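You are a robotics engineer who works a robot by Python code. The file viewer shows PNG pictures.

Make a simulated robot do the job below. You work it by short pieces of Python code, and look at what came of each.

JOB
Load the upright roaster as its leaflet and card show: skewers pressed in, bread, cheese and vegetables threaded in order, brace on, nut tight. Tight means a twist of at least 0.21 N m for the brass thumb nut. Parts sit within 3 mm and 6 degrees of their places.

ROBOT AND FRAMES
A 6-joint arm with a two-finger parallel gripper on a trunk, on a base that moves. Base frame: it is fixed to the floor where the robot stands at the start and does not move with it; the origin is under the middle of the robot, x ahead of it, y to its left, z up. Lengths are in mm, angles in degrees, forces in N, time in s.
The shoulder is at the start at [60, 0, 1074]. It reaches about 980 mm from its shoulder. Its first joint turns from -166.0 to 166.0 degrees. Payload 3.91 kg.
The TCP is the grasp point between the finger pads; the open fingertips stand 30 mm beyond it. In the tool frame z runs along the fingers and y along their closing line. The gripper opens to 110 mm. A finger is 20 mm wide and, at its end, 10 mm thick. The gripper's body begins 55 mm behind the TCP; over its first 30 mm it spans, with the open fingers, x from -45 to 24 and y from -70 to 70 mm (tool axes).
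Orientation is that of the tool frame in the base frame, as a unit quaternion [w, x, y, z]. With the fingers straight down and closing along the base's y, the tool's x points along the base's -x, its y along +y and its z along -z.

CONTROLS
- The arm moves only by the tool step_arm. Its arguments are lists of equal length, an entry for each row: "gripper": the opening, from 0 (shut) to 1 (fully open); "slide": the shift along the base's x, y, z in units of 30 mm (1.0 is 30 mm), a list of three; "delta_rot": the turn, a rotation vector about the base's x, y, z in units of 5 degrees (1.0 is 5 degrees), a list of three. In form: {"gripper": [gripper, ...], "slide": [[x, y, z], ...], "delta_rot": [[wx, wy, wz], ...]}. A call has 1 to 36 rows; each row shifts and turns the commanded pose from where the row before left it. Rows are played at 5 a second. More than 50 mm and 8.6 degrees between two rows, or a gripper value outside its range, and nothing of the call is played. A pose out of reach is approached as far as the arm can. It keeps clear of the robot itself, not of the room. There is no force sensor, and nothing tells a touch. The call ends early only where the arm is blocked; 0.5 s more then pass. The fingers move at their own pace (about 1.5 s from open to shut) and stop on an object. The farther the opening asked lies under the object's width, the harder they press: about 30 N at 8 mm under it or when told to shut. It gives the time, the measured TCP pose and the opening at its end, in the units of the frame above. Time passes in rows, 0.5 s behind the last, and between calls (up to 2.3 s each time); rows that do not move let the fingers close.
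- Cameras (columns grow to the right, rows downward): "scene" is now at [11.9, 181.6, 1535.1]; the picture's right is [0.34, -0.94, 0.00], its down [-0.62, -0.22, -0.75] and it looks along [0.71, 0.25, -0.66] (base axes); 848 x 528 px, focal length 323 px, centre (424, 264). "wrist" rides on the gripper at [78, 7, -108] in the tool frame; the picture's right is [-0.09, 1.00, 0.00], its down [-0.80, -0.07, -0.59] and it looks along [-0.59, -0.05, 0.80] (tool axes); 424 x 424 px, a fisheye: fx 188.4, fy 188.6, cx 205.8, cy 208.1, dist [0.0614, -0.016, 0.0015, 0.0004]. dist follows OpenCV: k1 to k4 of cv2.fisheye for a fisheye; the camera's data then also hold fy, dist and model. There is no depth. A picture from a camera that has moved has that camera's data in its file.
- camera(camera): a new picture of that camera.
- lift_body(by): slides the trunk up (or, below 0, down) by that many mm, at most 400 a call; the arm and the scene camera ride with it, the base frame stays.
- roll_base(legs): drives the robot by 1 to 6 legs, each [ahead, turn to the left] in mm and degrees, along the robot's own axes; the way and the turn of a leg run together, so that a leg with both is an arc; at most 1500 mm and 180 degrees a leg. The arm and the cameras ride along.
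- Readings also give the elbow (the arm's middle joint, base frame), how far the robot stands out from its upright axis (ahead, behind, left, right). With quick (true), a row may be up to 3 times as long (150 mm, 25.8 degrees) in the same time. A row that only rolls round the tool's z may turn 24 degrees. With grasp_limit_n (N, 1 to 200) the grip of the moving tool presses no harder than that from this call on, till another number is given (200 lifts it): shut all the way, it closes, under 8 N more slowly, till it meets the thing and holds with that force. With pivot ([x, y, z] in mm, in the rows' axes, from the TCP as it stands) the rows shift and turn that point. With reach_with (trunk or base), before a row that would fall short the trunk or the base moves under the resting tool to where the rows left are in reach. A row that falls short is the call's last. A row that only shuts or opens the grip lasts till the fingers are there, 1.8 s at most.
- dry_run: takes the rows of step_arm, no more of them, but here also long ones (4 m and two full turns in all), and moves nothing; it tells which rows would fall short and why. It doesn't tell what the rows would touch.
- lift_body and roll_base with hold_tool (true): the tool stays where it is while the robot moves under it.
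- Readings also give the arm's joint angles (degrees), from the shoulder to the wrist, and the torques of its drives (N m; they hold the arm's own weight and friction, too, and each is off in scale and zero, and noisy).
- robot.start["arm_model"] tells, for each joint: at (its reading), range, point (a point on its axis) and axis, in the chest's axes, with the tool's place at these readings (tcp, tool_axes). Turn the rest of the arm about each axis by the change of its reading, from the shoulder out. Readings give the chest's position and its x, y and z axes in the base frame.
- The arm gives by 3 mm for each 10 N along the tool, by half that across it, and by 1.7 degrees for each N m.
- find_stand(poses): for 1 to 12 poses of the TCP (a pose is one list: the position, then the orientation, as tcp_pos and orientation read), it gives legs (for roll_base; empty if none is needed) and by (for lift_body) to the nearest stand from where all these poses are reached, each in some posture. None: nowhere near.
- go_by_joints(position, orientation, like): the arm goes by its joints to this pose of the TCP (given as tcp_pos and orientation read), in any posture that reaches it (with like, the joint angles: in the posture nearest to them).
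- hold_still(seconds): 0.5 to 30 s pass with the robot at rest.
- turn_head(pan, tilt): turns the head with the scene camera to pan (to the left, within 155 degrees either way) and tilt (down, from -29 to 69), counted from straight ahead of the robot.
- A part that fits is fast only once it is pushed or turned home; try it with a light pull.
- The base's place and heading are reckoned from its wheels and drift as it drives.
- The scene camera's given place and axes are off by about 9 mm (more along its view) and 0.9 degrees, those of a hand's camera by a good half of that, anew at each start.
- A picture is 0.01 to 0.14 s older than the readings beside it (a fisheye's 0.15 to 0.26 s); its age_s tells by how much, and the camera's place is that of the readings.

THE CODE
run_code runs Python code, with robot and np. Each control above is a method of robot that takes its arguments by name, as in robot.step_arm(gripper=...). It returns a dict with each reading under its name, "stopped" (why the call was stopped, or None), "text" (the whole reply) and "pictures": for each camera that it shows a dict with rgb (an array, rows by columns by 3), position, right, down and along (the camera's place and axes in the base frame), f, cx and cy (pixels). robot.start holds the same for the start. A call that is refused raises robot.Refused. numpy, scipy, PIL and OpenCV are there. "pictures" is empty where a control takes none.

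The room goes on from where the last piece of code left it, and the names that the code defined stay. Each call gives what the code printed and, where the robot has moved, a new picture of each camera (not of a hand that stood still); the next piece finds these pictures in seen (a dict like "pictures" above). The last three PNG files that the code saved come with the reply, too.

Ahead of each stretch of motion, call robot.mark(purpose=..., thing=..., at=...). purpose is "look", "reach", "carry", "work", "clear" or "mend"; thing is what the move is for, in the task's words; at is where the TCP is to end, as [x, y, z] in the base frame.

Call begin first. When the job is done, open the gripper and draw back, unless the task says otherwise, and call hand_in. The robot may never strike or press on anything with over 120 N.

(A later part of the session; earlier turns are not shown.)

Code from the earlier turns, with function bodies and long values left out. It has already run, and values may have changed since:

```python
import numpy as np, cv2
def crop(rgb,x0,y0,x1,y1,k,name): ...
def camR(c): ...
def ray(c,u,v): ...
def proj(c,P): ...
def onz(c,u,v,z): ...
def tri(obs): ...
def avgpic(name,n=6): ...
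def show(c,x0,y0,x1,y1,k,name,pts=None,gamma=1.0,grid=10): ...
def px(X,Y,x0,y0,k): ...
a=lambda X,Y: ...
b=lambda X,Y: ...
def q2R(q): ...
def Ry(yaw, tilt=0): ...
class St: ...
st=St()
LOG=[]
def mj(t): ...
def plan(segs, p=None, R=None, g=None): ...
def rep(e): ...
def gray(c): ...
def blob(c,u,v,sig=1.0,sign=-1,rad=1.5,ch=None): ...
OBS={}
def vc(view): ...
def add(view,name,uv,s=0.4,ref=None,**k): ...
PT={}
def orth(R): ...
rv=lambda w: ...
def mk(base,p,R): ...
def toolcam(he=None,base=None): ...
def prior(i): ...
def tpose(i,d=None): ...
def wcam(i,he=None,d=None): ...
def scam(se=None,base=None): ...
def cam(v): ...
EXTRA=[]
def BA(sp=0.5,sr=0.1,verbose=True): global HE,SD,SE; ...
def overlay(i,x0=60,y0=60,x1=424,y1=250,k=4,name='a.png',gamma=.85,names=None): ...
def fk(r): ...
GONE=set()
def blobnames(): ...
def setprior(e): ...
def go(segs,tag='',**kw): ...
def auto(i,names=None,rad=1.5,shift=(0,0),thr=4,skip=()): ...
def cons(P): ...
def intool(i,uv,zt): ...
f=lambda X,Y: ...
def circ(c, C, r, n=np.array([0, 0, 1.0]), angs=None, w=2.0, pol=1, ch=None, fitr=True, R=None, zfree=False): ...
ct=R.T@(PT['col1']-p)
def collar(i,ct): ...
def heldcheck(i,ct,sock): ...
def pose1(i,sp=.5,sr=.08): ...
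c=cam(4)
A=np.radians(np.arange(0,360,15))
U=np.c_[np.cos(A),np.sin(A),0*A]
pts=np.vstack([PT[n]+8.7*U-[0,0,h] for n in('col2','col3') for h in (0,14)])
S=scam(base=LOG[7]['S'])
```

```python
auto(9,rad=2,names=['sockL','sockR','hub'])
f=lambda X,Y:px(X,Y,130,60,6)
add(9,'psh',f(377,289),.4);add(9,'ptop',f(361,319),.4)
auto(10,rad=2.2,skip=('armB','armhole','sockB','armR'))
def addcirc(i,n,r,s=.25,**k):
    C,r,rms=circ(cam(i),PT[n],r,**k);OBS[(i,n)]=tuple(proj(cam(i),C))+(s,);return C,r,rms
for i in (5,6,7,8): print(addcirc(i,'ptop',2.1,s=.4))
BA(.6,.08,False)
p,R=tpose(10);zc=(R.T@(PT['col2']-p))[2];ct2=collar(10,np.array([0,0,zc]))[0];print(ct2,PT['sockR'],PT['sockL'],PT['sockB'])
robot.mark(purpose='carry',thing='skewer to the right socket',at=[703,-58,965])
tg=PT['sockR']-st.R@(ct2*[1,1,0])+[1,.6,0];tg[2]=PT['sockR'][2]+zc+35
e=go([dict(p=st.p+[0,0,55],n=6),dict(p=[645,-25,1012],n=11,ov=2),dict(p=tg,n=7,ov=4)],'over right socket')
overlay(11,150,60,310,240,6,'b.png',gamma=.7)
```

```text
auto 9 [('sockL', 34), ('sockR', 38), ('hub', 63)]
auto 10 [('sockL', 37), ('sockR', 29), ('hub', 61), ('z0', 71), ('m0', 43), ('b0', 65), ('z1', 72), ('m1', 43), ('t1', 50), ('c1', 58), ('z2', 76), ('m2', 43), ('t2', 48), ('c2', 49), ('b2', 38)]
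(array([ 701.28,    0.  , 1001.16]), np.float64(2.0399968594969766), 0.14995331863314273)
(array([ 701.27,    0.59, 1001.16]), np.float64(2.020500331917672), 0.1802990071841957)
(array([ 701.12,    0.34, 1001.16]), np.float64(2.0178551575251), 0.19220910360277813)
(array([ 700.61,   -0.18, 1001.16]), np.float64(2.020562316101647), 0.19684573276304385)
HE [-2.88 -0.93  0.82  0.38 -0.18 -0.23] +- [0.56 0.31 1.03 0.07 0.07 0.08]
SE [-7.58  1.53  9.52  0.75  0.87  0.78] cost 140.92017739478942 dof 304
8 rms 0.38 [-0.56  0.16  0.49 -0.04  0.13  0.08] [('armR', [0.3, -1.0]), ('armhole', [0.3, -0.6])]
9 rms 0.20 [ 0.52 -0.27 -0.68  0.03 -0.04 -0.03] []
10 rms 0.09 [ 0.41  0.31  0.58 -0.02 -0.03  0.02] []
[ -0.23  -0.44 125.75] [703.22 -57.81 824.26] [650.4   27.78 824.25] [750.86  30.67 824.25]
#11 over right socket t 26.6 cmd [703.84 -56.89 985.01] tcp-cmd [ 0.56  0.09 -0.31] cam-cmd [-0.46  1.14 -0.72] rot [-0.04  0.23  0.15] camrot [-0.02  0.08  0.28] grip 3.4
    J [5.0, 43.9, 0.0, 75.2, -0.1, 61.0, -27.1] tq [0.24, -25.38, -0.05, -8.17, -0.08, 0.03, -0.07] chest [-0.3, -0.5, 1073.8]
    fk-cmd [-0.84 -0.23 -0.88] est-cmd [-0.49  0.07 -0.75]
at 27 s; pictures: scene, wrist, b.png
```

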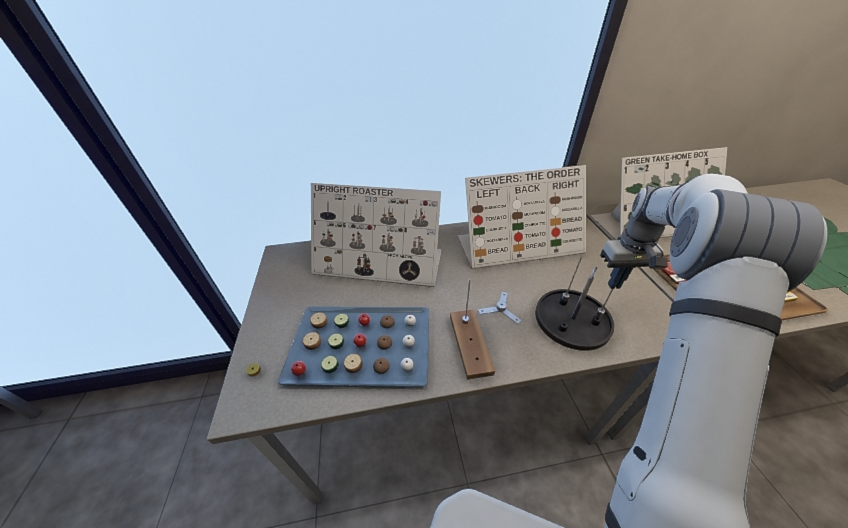

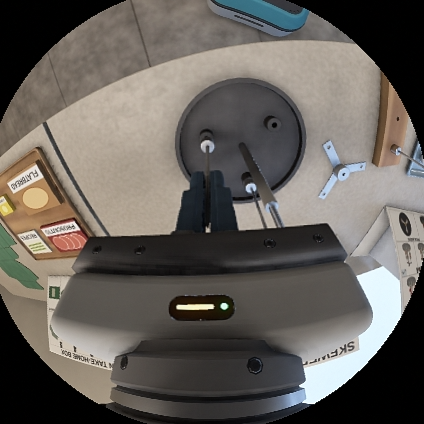

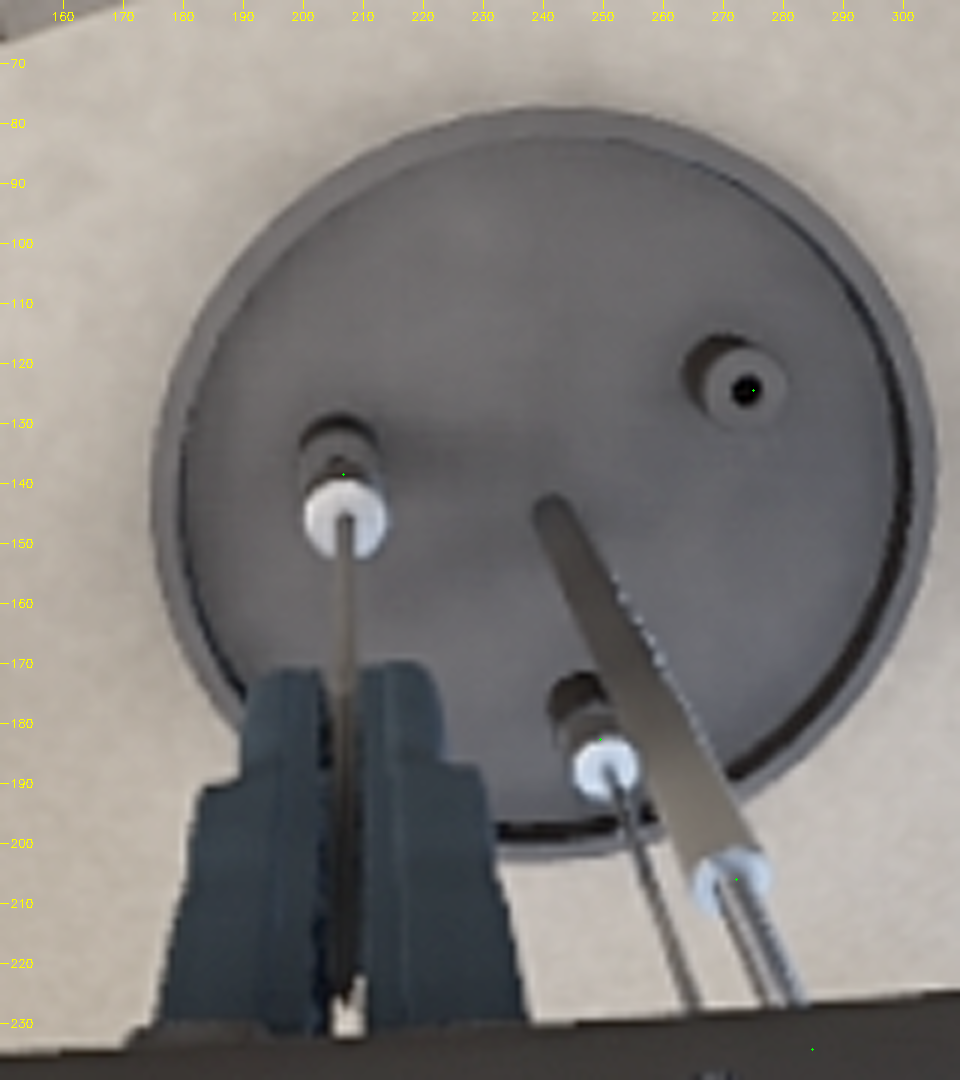

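```python
ctr=(PT['sockB']+PT['sockL']+PT['sockR'])/3
def visang(c,C,r,step=4):
    A=np.arange(0,360,step);U=np.c_[np.cos(np.radians(A)),np.sin(np.radians(A)),0*A]
    # circ() uses e1=-x,e2=-y for n=+z
    P=C-r*U;uv=proj(c,P);ok=(uv[:,1]<165)|((np.abs(uv[:,0]-207)>45)&(uv[:,1]<222))
    ok&=((P-c['position'])[:,:2]*(-U[:,:2])).sum(1)>0
    ok&=np.hypot(uv[:,0]-206,uv[:,1]-208)<210
    return A[ok&(uv[:,1]>4)]
for z in (812,816,820):
  for i in (4,5,6,9,11):
    c=cam(i);C=np.r_[ctr[:2],z];print(z,i,circ(c,C,97,angs=visang(c,C,97),w=4,pol=-1))
```

```text
812 4 (array([702.28,  -0.35, 812.  ]), np.float64(97.85062269523846), 0.17109755089445292)
812 5 (array([701.79,  -0.17, 812.  ]), np.float64(97.63671324452677), 0.14690404040846985)
812 6 (array([701.65,   0.17, 812.  ]), np.float64(97.57322304431783), 0.1511817097220497)
812 9 (array([701.66,   0.24, 812.  ]), np.float64(97.81762959523317), 0.13446991922206936)
812 11 (array([704.88,   4.22, 812.  ]), np.float64(100.69656270664053), 0.44038421254967136)
816 4 (array([703.64,  -3.24, 816.  ]), np.float64(100.10485948212933), 0.3774828268390014)
816 5 (array([701.46,  -0.05, 816.  ]), np.float64(96.2604238066069), 0.14711257364682787)
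816 6 (array([701.3 ,   0.28, 816.  ]), np.float64(96.12052508651051), 0.14385772278466313)
816 9 (array([702.06,  -3.72, 816.  ]), np.float64(100.20750748995836), 0.4097120242514822)
816 11 (array([700.41,   2.33, 816.  ]), np.float64(100.23471842054326), 0.3296156394095793)
820 4 (array([702.66,  -2.79, 820.  ]), np.float64(98.87885702243446), 0.4073699806802354)
820 5 (array([701.07,   0.19, 820.  ]), np.float64(101.77013526734589), 0.15367506384534557)
820 6 (array([701.1 ,   0.35, 820.  ]), np.float64(101.64975183011168), 0.16463167293497688)
820 9 (array([701.22,   0.42, 820.  ]), np.float64(102.54514200971288), 0.13789234796500252)
820 11 (array([700.55,  -1.64, 820.  ]), np.float64(101.34139388713919), 0.3759243633391943)
at 27 s; pictures: none, as the robot has not moved
```

```python
PT['rim']=np.r_[ctr[:2],816]
def addrim(i,w=2.5):
    c=cam(i);A=visang(c,PT['rim'],96.2);C,r,rms=circ(c,PT['rim'],96.2,angs=A,w=w,pol=-1,fitr=len(A)>60)
    print('rim',i,C,r,rms,len(A))
    if rms<.25: OBS[(i,'rim')]=tuple(proj(c,C))+(.2,)
for i in (4,5,6,7,8,9,11): addrim(i)
PT['colB']=PT['sockB']+[0,0,14.3]
for i in (9,11): print(addcirc(i,'colB',8.65,s=.2,fitr=False))
auto(11,rad=2.2,names=['sockL','hub'])
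print(addcirc(11,'psh',6,s=.4,fitr=False,w=3))
def cons2(P):
    m=(P['sockB']+P['sockL']+P['sockR'])/3;o=[(P['rim'][:2]-m[:2])/.15,[(P['rim'][2]-816)/.5]]
    for k in 'BLR':
        if 'col'+k in P: o.append((P['col'+k]-P['sock'+k]-[0,0,14.2])/.2)
    return np.concatenate(o)
EXTRA[:]=[cons,cons2]
BA(.7,.08,False)
p,R=tpose(11);c=collar(11,ct2)[0]
print(p,'collar',c,'sock in tool',R.T@(PT['sockR']-p),'peg world',p+R@(c+[0,0,28]),'sock',PT['sockR'])
print('boss',circ(cam(11),PT['sockR']-[0,0,18],10,angs=np.arange(-50,95,5),pol=-1,fitr=False),circ(cam(5),PT['sockL'],10,pol=0))
overlay(11,170,110,310,220,8,'b.png',gamma=.7)
```

```text
rim 4 [701.59   0.23 816.  ] 96.57981187639831 0.17026858706197937 85
rim 5 [701.46  -0.03 816.  ] 96.26630110793815 0.1416079853206878 90
rim 6 [701.32   0.27 816.  ] 96.1194177658484 0.15219962527961475 86
rim 7 [701.4   0.2 816. ] 96.2374971332718 0.15354953149074294 82
rim 8 [701.41   0.14 816.  ] 96.32629638769637 0.14196029909336805 83
rim 9 [701.35   0.32 816.  ] 96.65385481261511 0.12950640289715065 90
rim 11 [701.71  -1.02 816.  ] 96.2 0.16804497302546595 56
(array([750.95,  30.77, 838.55]), np.float64(8.65), 0.21666986634469348)
(array([751.91,  29.73, 838.55]), np.float64(8.65), 0.1940952521964956)
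auto 11 [('sockL', 34), ('hub', 61)]
(array([702.53,  -0.45, 966.65]), np.float64(6.0), 0.31966886103973696)
HE [-2.74 -0.93  0.45  0.38 -0.18 -0.23] +- [0.47 0.31 0.78 0.07 0.07 0.08]
SE [-7.85  1.55 10.05  0.75  0.87  0.77] cost 147.40606269598553 dof 328
9 rms 0.16 [ 0.63 -0.4  -0.78  0.02 -0.04 -0.03] []
10 rms 0.08 [ 0.45  0.28  0.63 -0.02 -0.03  0.02] []
11 rms 0.15 [-0.56  0.92 -0.13  0.02  0.01  0.04] []
[702.78 -55.9  984.13] collar [ -0.15  -0.43 125.75] sock in tool [  0.09  -2.15 159.53] peg world [702.73 -56.32 830.38] sock [703.15 -58.   824.59]
boss (array([701.81, -58.34, 806.59]), np.float64(10.0), 0.11983874064779303) (array([650.88,  27.24, 824.57]), np.float64(10.036283273298311), 0.19270952874752165)
at 27 s; pictures: b.png
```

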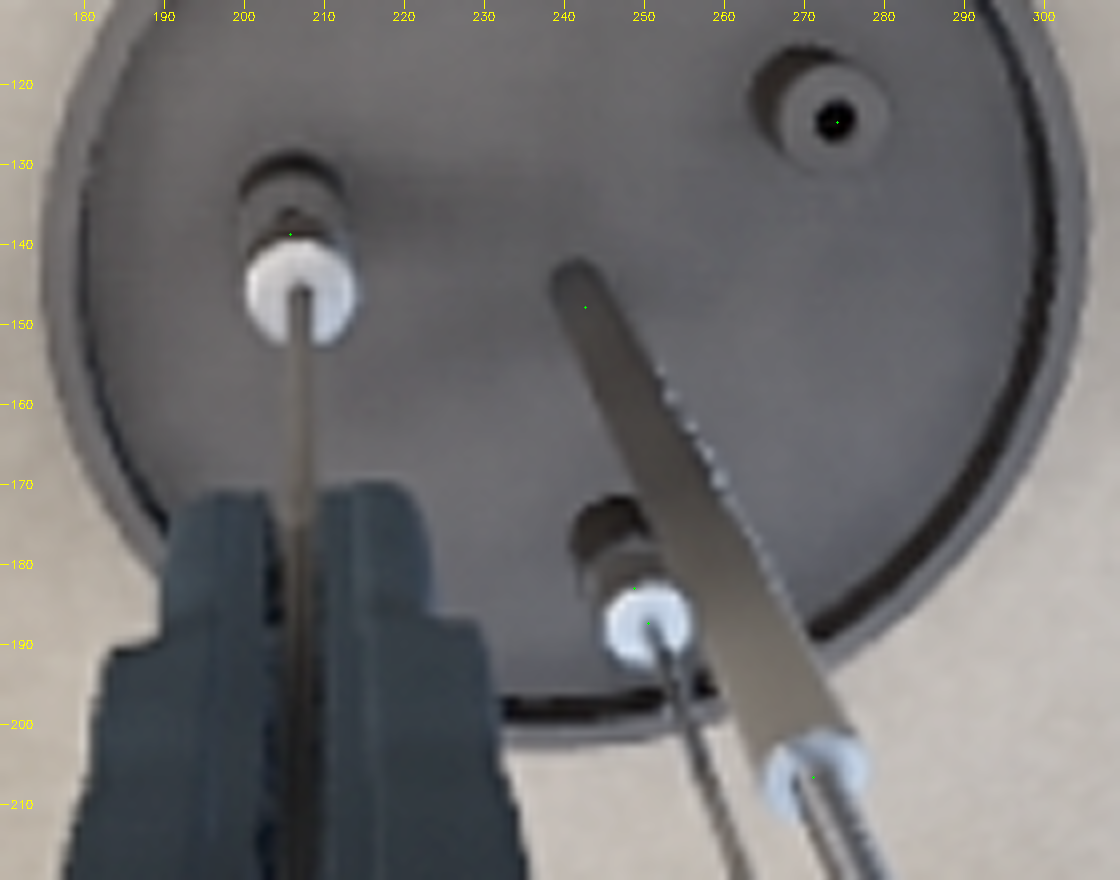

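```python
def locate(i,skip=(),w=2.5):
    pose1(i)
    addrim(i,w)
    auto(i,rad=2.2,names=[n for n in['sockB','sockL','sockR','hub'] if n not in skip and n not in GONE])
    for k in 'BLR':
        if 'col'+k in PT and 'col'+k not in skip and 'col'+k not in GONE:
            C,r,rms=circ(cam(i),PT['col'+k],8.65,fitr=False)
            if rms<.25: OBS[(i,'col'+k)]=tuple(proj(cam(i),C))+(.25,)
    pose1(i,.8)
GONE|={'sockB'}
robot.mark(purpose='work',thing='press the skewer into the right socket',at=[703,-58,962])
e=go([dict(p=st.p+[.4,-1.7,-2],n=3),dict(p=st.p+[.4,-1.7,-13],n=5,ov=0)],'peg into right socket')
locate(12,skip=('sockR',));p,R=tpose(12);c=collar(12,ct2)[0];print(p,c,'collar world',p+R@c,PT['sockR'])
```

```text
#12 peg into right socket t 28.5 cmd [704.24 -58.59 972.01] tcp-cmd [-1.04 -1.11 -0.81] cam-cmd [-0.72  0.68 -1.45] rot [0.05 0.36 0.15] camrot [0.16 0.39 0.21] grip 3.4
    J [5.2, 44.9, 0.0, 75.4, 0.1, 60.0, -27.5] tq [0.52, -26.0, 0.09, -8.25, -0.39, -0.32, -0.06] chest [-0.3, -0.3, 1073.8]
    fk-cmd [-0.73 -0.02 -0.35] est-cmd [-0.77 -0.12 -0.65]
rim 12 [700.21  -0.58 815.89] 96.2 0.14845238648757214 55
auto 12 [('sockL', 35), ('hub', 62)]
pose 12 [0.73 0.27 0.59 0.04 0.   0.  ] rms 0.20 4
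[704.21 -58.43 971.94] [ -0.14  -0.28 125.75] collar world [703.72 -58.32 846.2 ] [703.15 -58.   824.59]
at 29 s; pictures: scene, wrist
```

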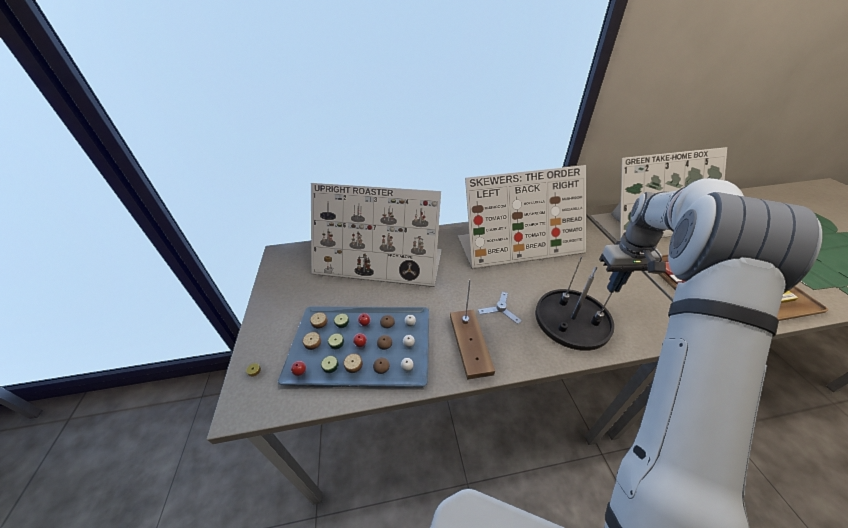

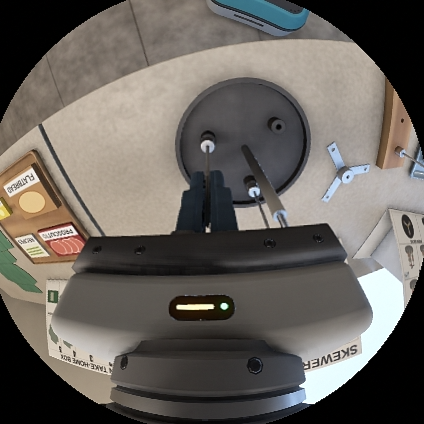

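```python
e=go([dict(p=st.p+[-.5,.3,-16.5],n=7)],'press right skewer')
locate(13,skip=('sockR',));p,R=tpose(13);c=collar(13,ct2)[0];print(p,c,'collar world',p+R@c,PT['sockR'])
overlay(13,170,110,310,235,7,'b.png',gamma=.7)
```

```text
#13 press right skewer t 30.1 cmd [703.74 -58.29 955.51] tcp-cmd [-1.04  1.19  9.39] cam-cmd [0.11 1.6  8.62] rot [ 0.04 -0.23  0.26] camrot [ 0.17 -0.05  0.21] grip 3.1
    J [5.2, 45.4, 0.0, 75.8, 0.1, 58.8, -27.4] tq [1.94, -13.86, 0.04, -2.37, -0.55, -0.82, -0.14] chest [-1.5, 0.3, 1074.3]
    fk-cmd [-0.59  0.2   8.64] est-cmd [-0.53  0.65  8.79]
rim 13 [701.34   0.28 815.89] 96.2 0.2469535915108083 55
auto 13 [('sockL', 36), ('hub', 60)]
pose 13 [-0.15  0.06 -0.12 -0.02  0.01  0.  ] rms 0.19 4
[703.06 -57.58 964.18] [ -0.02  -0.37 125.75] collar world [703.36 -57.73 838.43] [703.15 -58.   824.59]
at 30 s; pictures: scene, wrist, b.png
```

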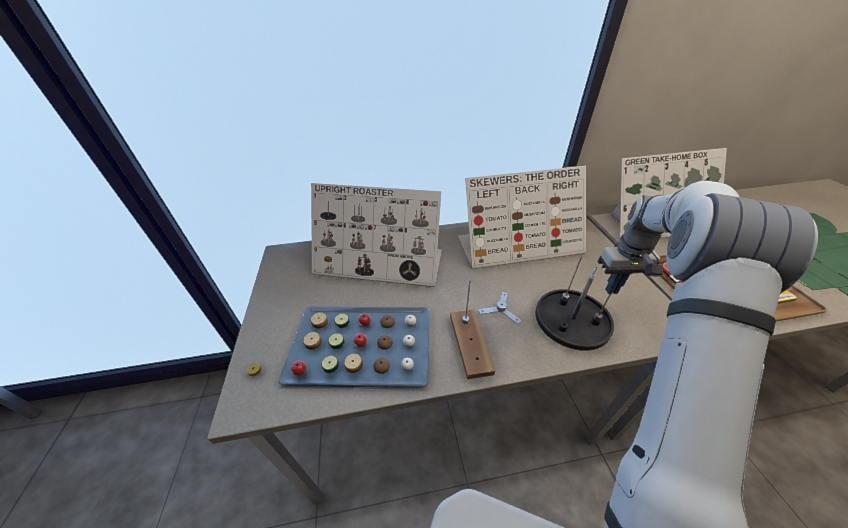

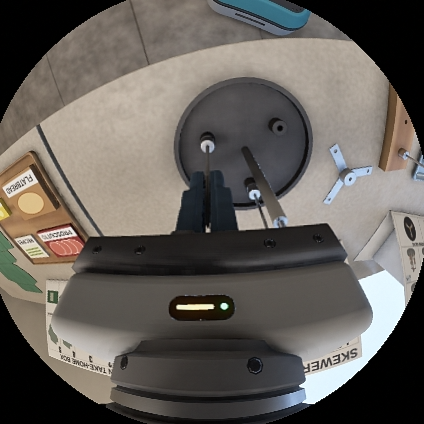

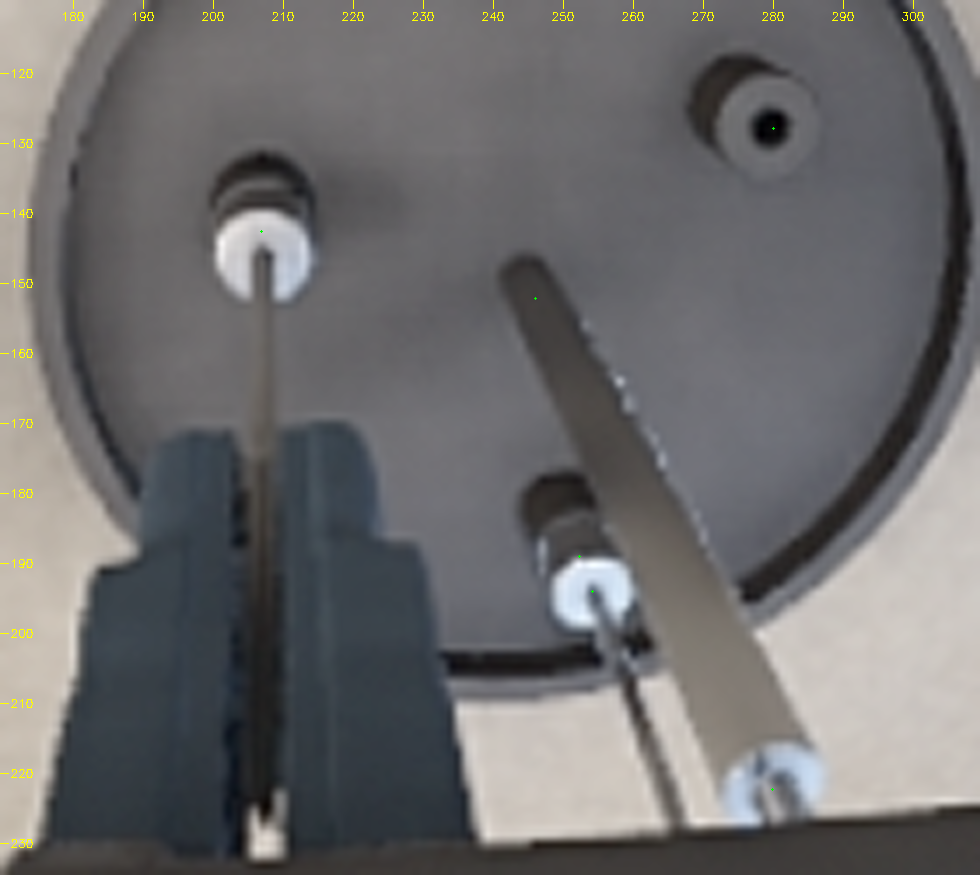

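```python
robot.mark(purpose='clear',thing='right skewer',at=[703,-58,1045])
e=go([dict(p=st.p+[0,0,9],n=2),dict(g=22,n=1),dict(p=[703.5,-58.3,1045],n=5)],'clear right skewer')
print(PT['col3'],PT['tip3'])
robot.mark(purpose='reach',thing='third skewer',at=[574,286,960])
t=PT['col3']
e=go([dict(p=[t[0],t[1],1040],n=12),dict(p=[t[0],t[1],961],n=6,ov=1),dict(n=1),dict(g=0,n=1),dict(n=1)],'grip skewer 3')
overlay(14,150,60,310,240,6,'a.png',gamma=.7)
overlay(15,130,60,290,240,6,'b.png',gamma=.7)
```

```text
#14 clear right skewer t 32.5 cmd [ 703.5  -58.3 1045. ] tcp-cmd [-0.2 -1.  -1. ] cam-cmd [ 0.55 -0.36  0.36] rot [ 0.04 -0.23  0.26] camrot [ 0.1  -0.16  0.24] grip 22.5
    J [5.3, 40.5, 0.0, 71.5, 0.1, 67.8, -27.5] tq [0.45, -24.01, 0.02, -8.49, -0.05, 0.11, -0.11] chest [0.2, -0.7, 1073.9]
    fk-cmd [ 0.28 -1.8   0.19] est-cmd [ 0.26 -1.37 -0.01]
[573.93 286.51 833.34] [573.02 286.52 985.63]
#15 grip skewer 3 t 37.1 cmd [573.93 286.51 961.  ] tcp-cmd [ 2.27  0.19 -0.5 ] cam-cmd [ 0.17  1.07 -0.37] rot [ 0.04 -0.23  0.26] camrot [ 0.16 -0.12  0.19] grip 3.4
    J [-29.1, 37.9, 0.0, 90.6, 0.0, 51.3, 6.9] tq [0.32, -22.97, -0.01, -7.25, -0.05, 0.05, -0.11] chest [0.1, -0.6, 1073.9]
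    fk-cmd [ 1.03 -0.49 -0.21] est-cmd [ 1.12 -0.06 -0.29]
at 37 s; pictures: scene, wrist, a.png, b.png
```

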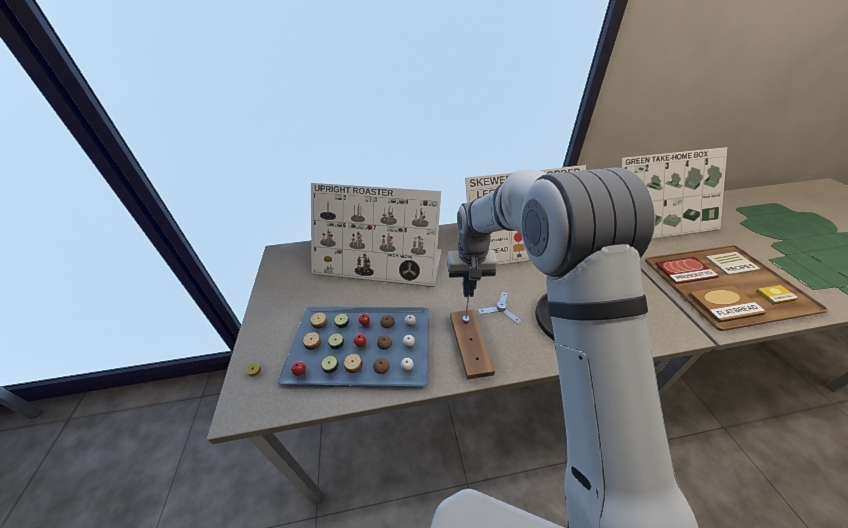

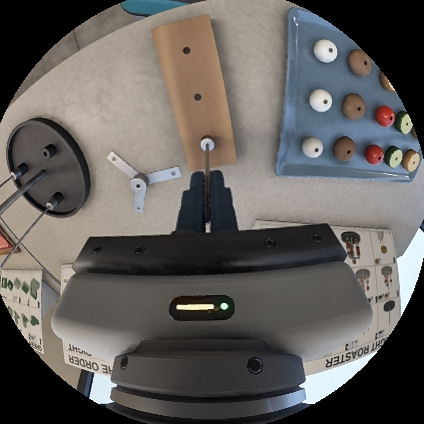

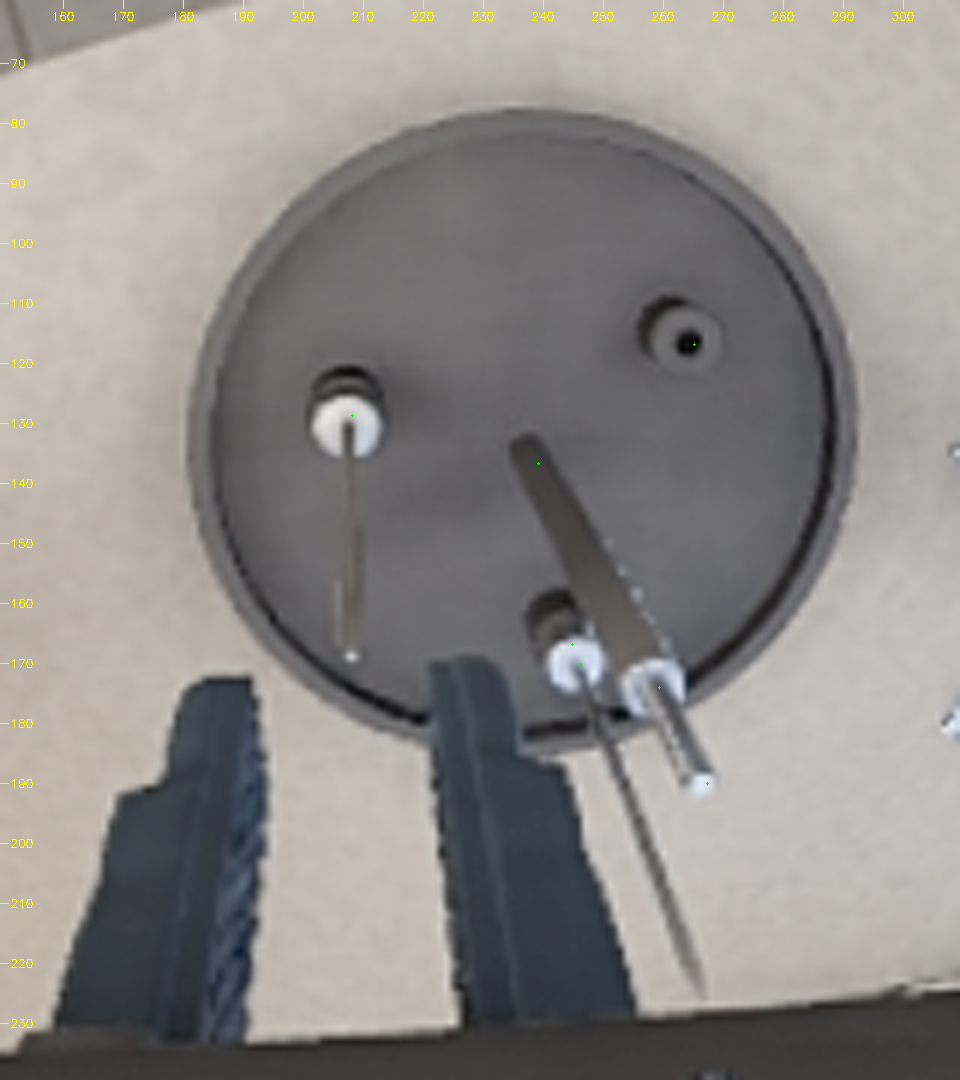

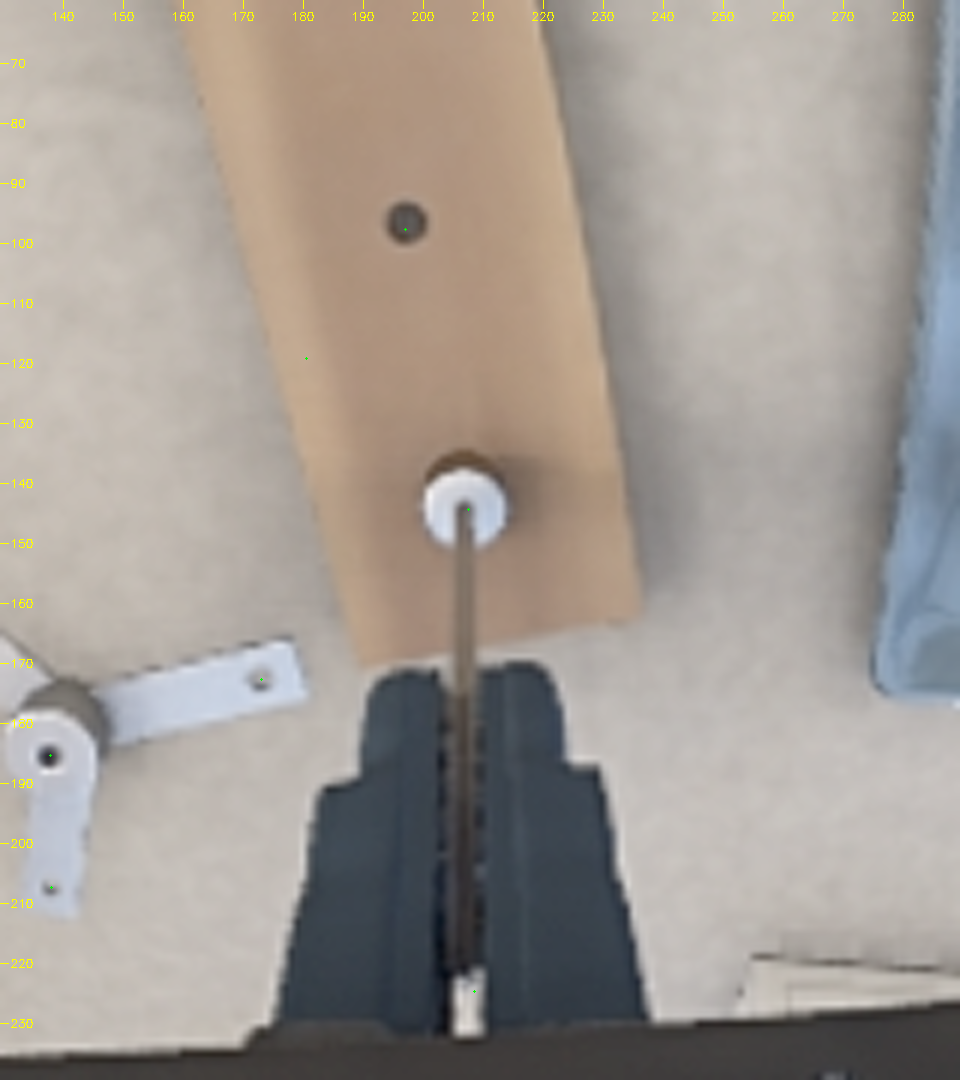

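```python
GONE|={'sockR'}
PT['colR']=PT['sockR']+[0,0,14.2]
locate(14)
f=lambda X,Y:px(X,Y,150,60,6)
add(14,'tipR',f(351,657),.5);add(14,'tipB',f(704,998),.7);add(14,'ptop',f(701,785),.4)
add(9,'tipB',px(471,675,130,60,6),.6)
auto(15,rad=2,skip=('armR','armB','armhole'))
pose1(15)
p,R=tpose(15);zc=(R.T@(PT['col3']-p))[2];ct3=collar(15,np.array([1,0,zc]))[0];print(ct3)
robot.mark(purpose='carry',thing='skewer to the left socket',at=[650,28,965])
tg=PT['sockL']-st.R@(ct3*[1,1,0])+[0,-.3,0];tg[2]=PT['sockL'][2]+zc+35
e=go([dict(p=st.p+[0,0,50],n=6),dict(p=tg+[0,0,16],n=11,ov=2),dict(p=tg,n=3,ov=2)],'over left socket')
locate(16,skip=('sockL',));p,R=tpose(16);c=collar(16,ct3)[0];print(p,c,'peg world',p+R@(c+[0,0,28]),PT['sockL'])
overlay(16,100,90,260,240,7,'b.png',gamma=.7)
```

```text
rim 14 [701.36  -1.39 815.89] 96.2 0.27642614995472486 57
auto 14 [('sockL', 34), ('hub', 62)]
pose 14 [-0.4   1.35 -0.06  0.03  0.02  0.  ] rms 0.07 4
auto 15 [('sockL', 42), ('hub', 65), ('z0', 68), ('z1', 72), ('m1', 43), ('t1', 53), ('z2', 78), ('m2', 45), ('t2', 50), ('c2', 55)]
pose 15 [ 0.03 -0.04 -0.22 -0.01 -0.   -0.06] rms 0.11 10
[  1.78  -0.38 127.15]
#16 over left socket t 40.8 cmd [651.81  28.31 986.72] tcp-cmd [-0.51 -0.21 -1.02] cam-cmd [ 0.18  0.71 -0.49] rot [ 0.04 -0.23  0.26] camrot [ 0.09 -0.07  0.24] grip 3.4
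    J [-2.8, 36.4, 0.0, 88.8, 0.1, 54.7, -19.4] tq [0.6, -22.23, -0.02, -7.9, -0.08, 0.16, -0.13] chest [0.1, -0.6, 1073.9]
    fk-cmd [-0.26  0.3  -0.45] est-cmd [-0.2   0.26 -0.56]
rim 16 [701.31  -0.62 815.89] 96.2 0.2256991978846444 43
auto 16 [('hub', 67)]
pose 16 [ 0.11  0.34 -0.02  0.01 -0.   -0.01] rms 0.10 3
[651.72  28.92 986.14] [  1.77  -0.36 127.15] peg world [650.57  28.15 830.98] [650.3   27.6  824.57]
at 41 s; pictures: scene, wrist, b.png
```

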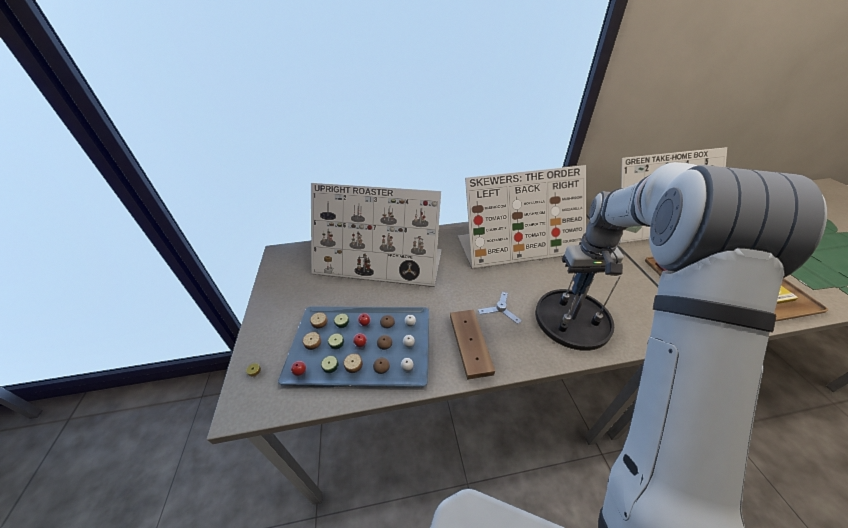

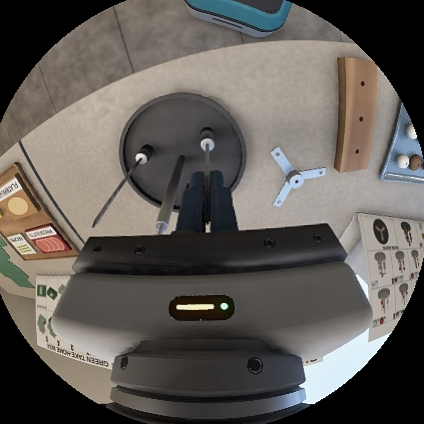

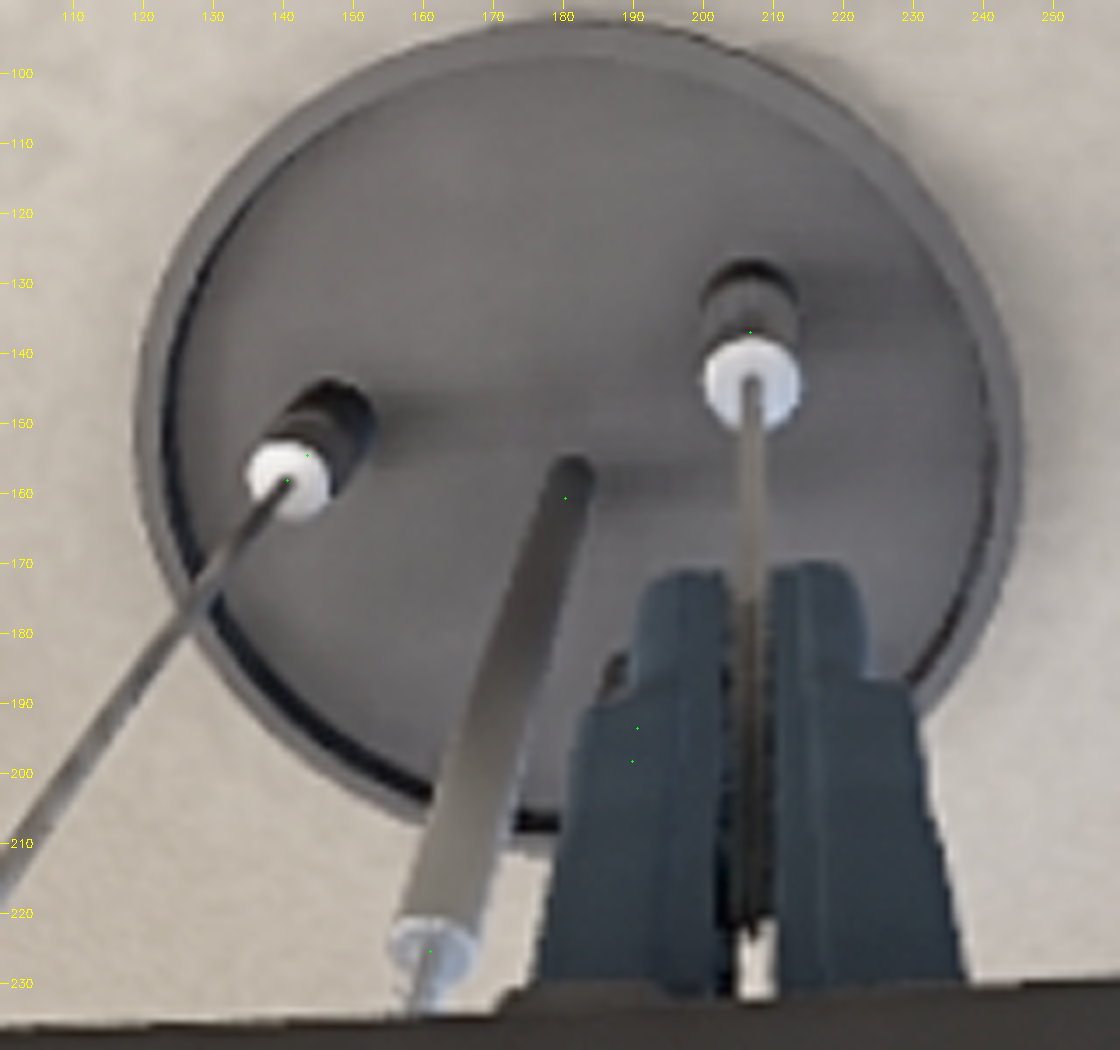

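```python
robot.mark(purpose='work',thing='press the skewer into the left socket',at=[652,28,963])
e=go([dict(p=st.p+[-.25,-.55,-2],n=2),dict(p=st.p+[-.25,-.55,-13],n=5)],'peg into left socket')
if e['pp'][2]-e['cp'][2]<1.2:
    e=go([dict(p=st.p+[0,0,-16.8],n=7)],'press left skewer')
i=len(LOG)-1
locate(i,skip=('sockL','colB'));p,R=tpose(i);c=collar(i,ct3)[0];print(p,c,'collar world',p+R@c,PT['sockL'])
overlay(i,80,90,260,240,6,'b.png',gamma=.7)
```

```text
#17 peg into left socket t 42.6 cmd [651.56  27.76 973.72] tcp-cmd [ 0.54 -0.76 -0.32] cam-cmd [-0.39  1.89 -1.04] rot [ 0.13 -0.09  0.26] camrot [ 0.18 -0.01  0.21] grip 3.4
    J [-2.6, 37.3, 0.0, 89.4, 0.1, 53.2, -19.6] tq [0.09, -23.45, 0.03, -7.37, -0.18, 0.03, -0.05] chest [0.3, -0.6, 1073.9]
    fk-cmd [ 0.08 -1.23 -0.12] est-cmd [ 0.11 -0.54 -0.33]
#18 press left skewer t 44.2 cmd [651.56  27.76 956.92] tcp-cmd [0.44 0.34 8.78] cam-cmd [ 0.29  2.17 10.29] rot [ 0.04 -0.23  0.26] camrot [ 0.17 -0.26  0.22] grip 3.4
    J [-2.7, 38.0, 0.0, 89.5, 0.1, 52.4, -19.5] tq [1.96, -10.96, -0.03, -1.38, -0.68, 0.02, -0.12] chest [-1.4, 0.1, 1074.5]
    fk-cmd [-0.78  0.54  9.5 ] est-cmd [-0.35  0.79  9.48]
rim 18 [701.13  -0.42 815.89] 96.2 0.2090625951702471 42
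auto 18 [('hub', 67)]
pose 18 [ 0.25  0.12 -0.12 -0.   -0.01 -0.02] rms 0.14 3
[651.46  28.67 966.28] [  1.88  -0.27 127.15] collar world [650.22  27.91 839.12] [650.3   27.6  824.57]
at 44 s; pictures: scene, wrist, b.png
```

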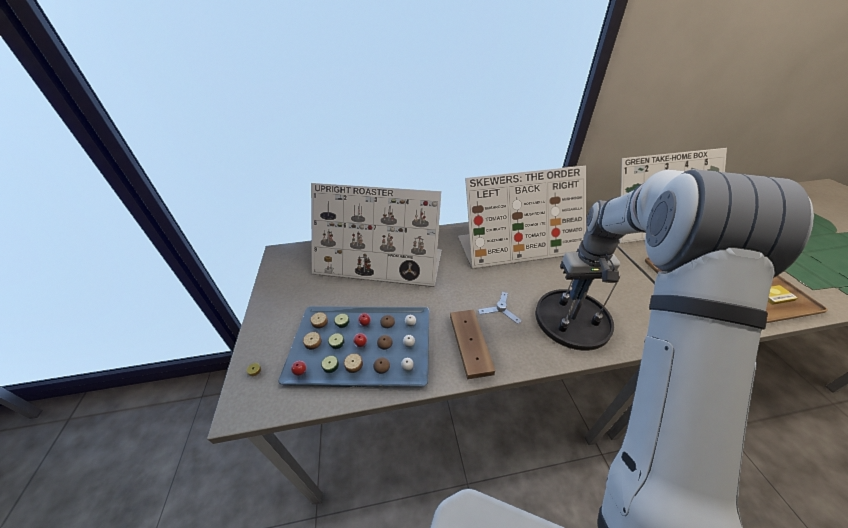

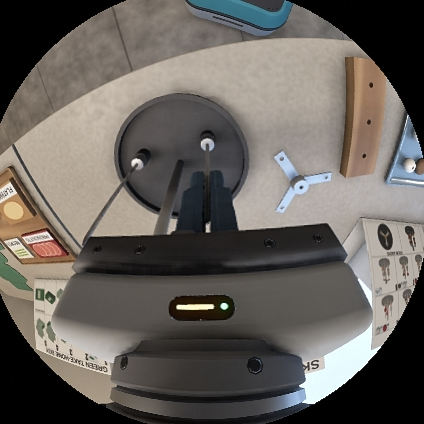

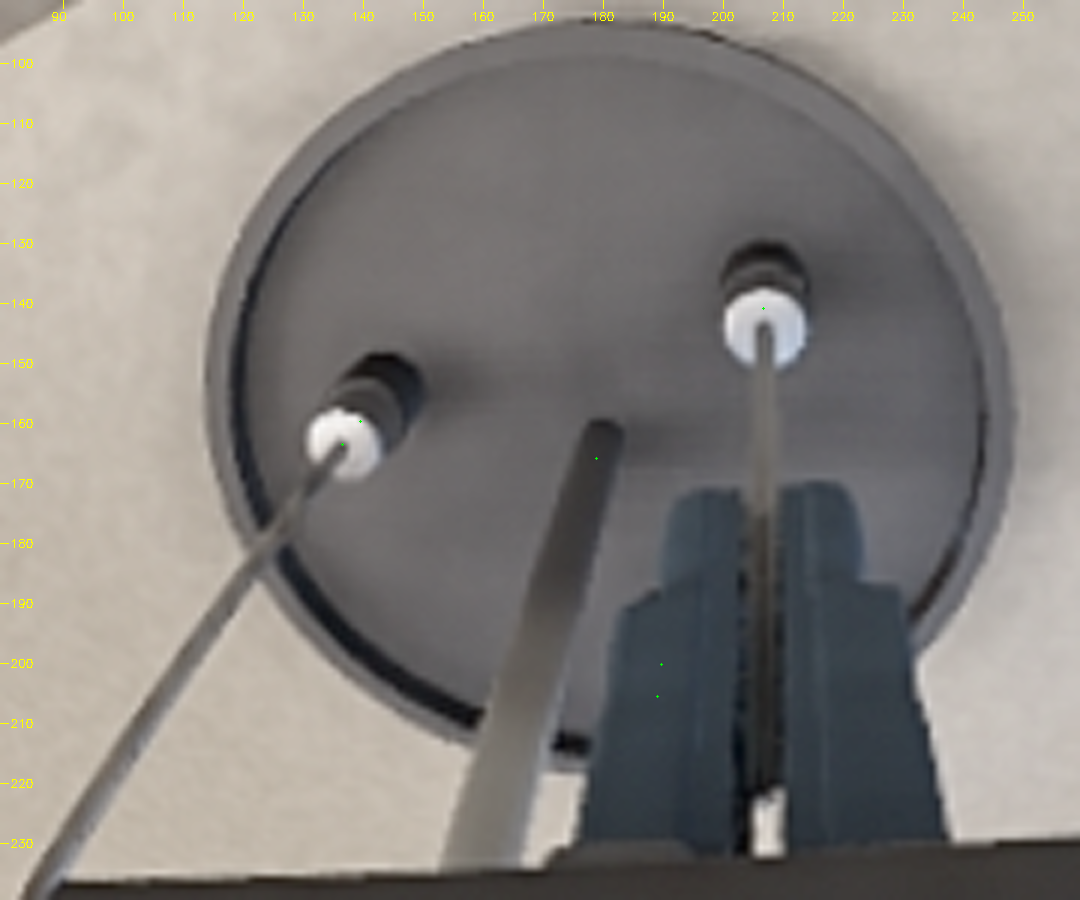

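```python
robot.mark(purpose='clear',thing='left skewer',at=[651,28,1045])
e=go([dict(p=st.p+[0,0,9.5],n=2),dict(g=22,n=1),dict(p=[651.5,28,1048],n=5)],'clear left skewer')
GONE|={'sockL'};PT['colL']=PT['sockL']+[0,0,14.2]
locate(19,skip=('colB',))
overlay(19,90,90,250,240,7,'a.png',gamma=.7)
show(e['S'],540,240,630,340,10,'b.png',gamma=.7)
```

```text
#19 clear left skewer t 46.6 cmd [ 651.5   28.  1048. ] tcp-cmd [1.1 0.6 0.7] cam-cmd [0.3  1.53 0.72] rot [ 0.04 -0.23  0.26] camrot [ 0.12 -0.13  0.21] grip 22.5
    J [-2.7, 32.4, 0.0, 85.2, 0.1, 62.2, -19.5] tq [0.63, -21.64, 0.07, -8.23, -0.03, 0.16, -0.12] chest [-0.0, -0.7, 1074.2]
    fk-cmd [ 0.07 -0.49  0.99] est-cmd [0.35 0.12 0.89]
rim 19 [703.37  -2.62 815.89] 96.2 0.18666050319963626 45
auto 19 [('hub', 62)]
pose 19 [-0.75  1.16 -2.19  0.03  0.03 -0.02] rms 0.30 4
at 47 s; pictures: scene, wrist, a.png, b.png
```

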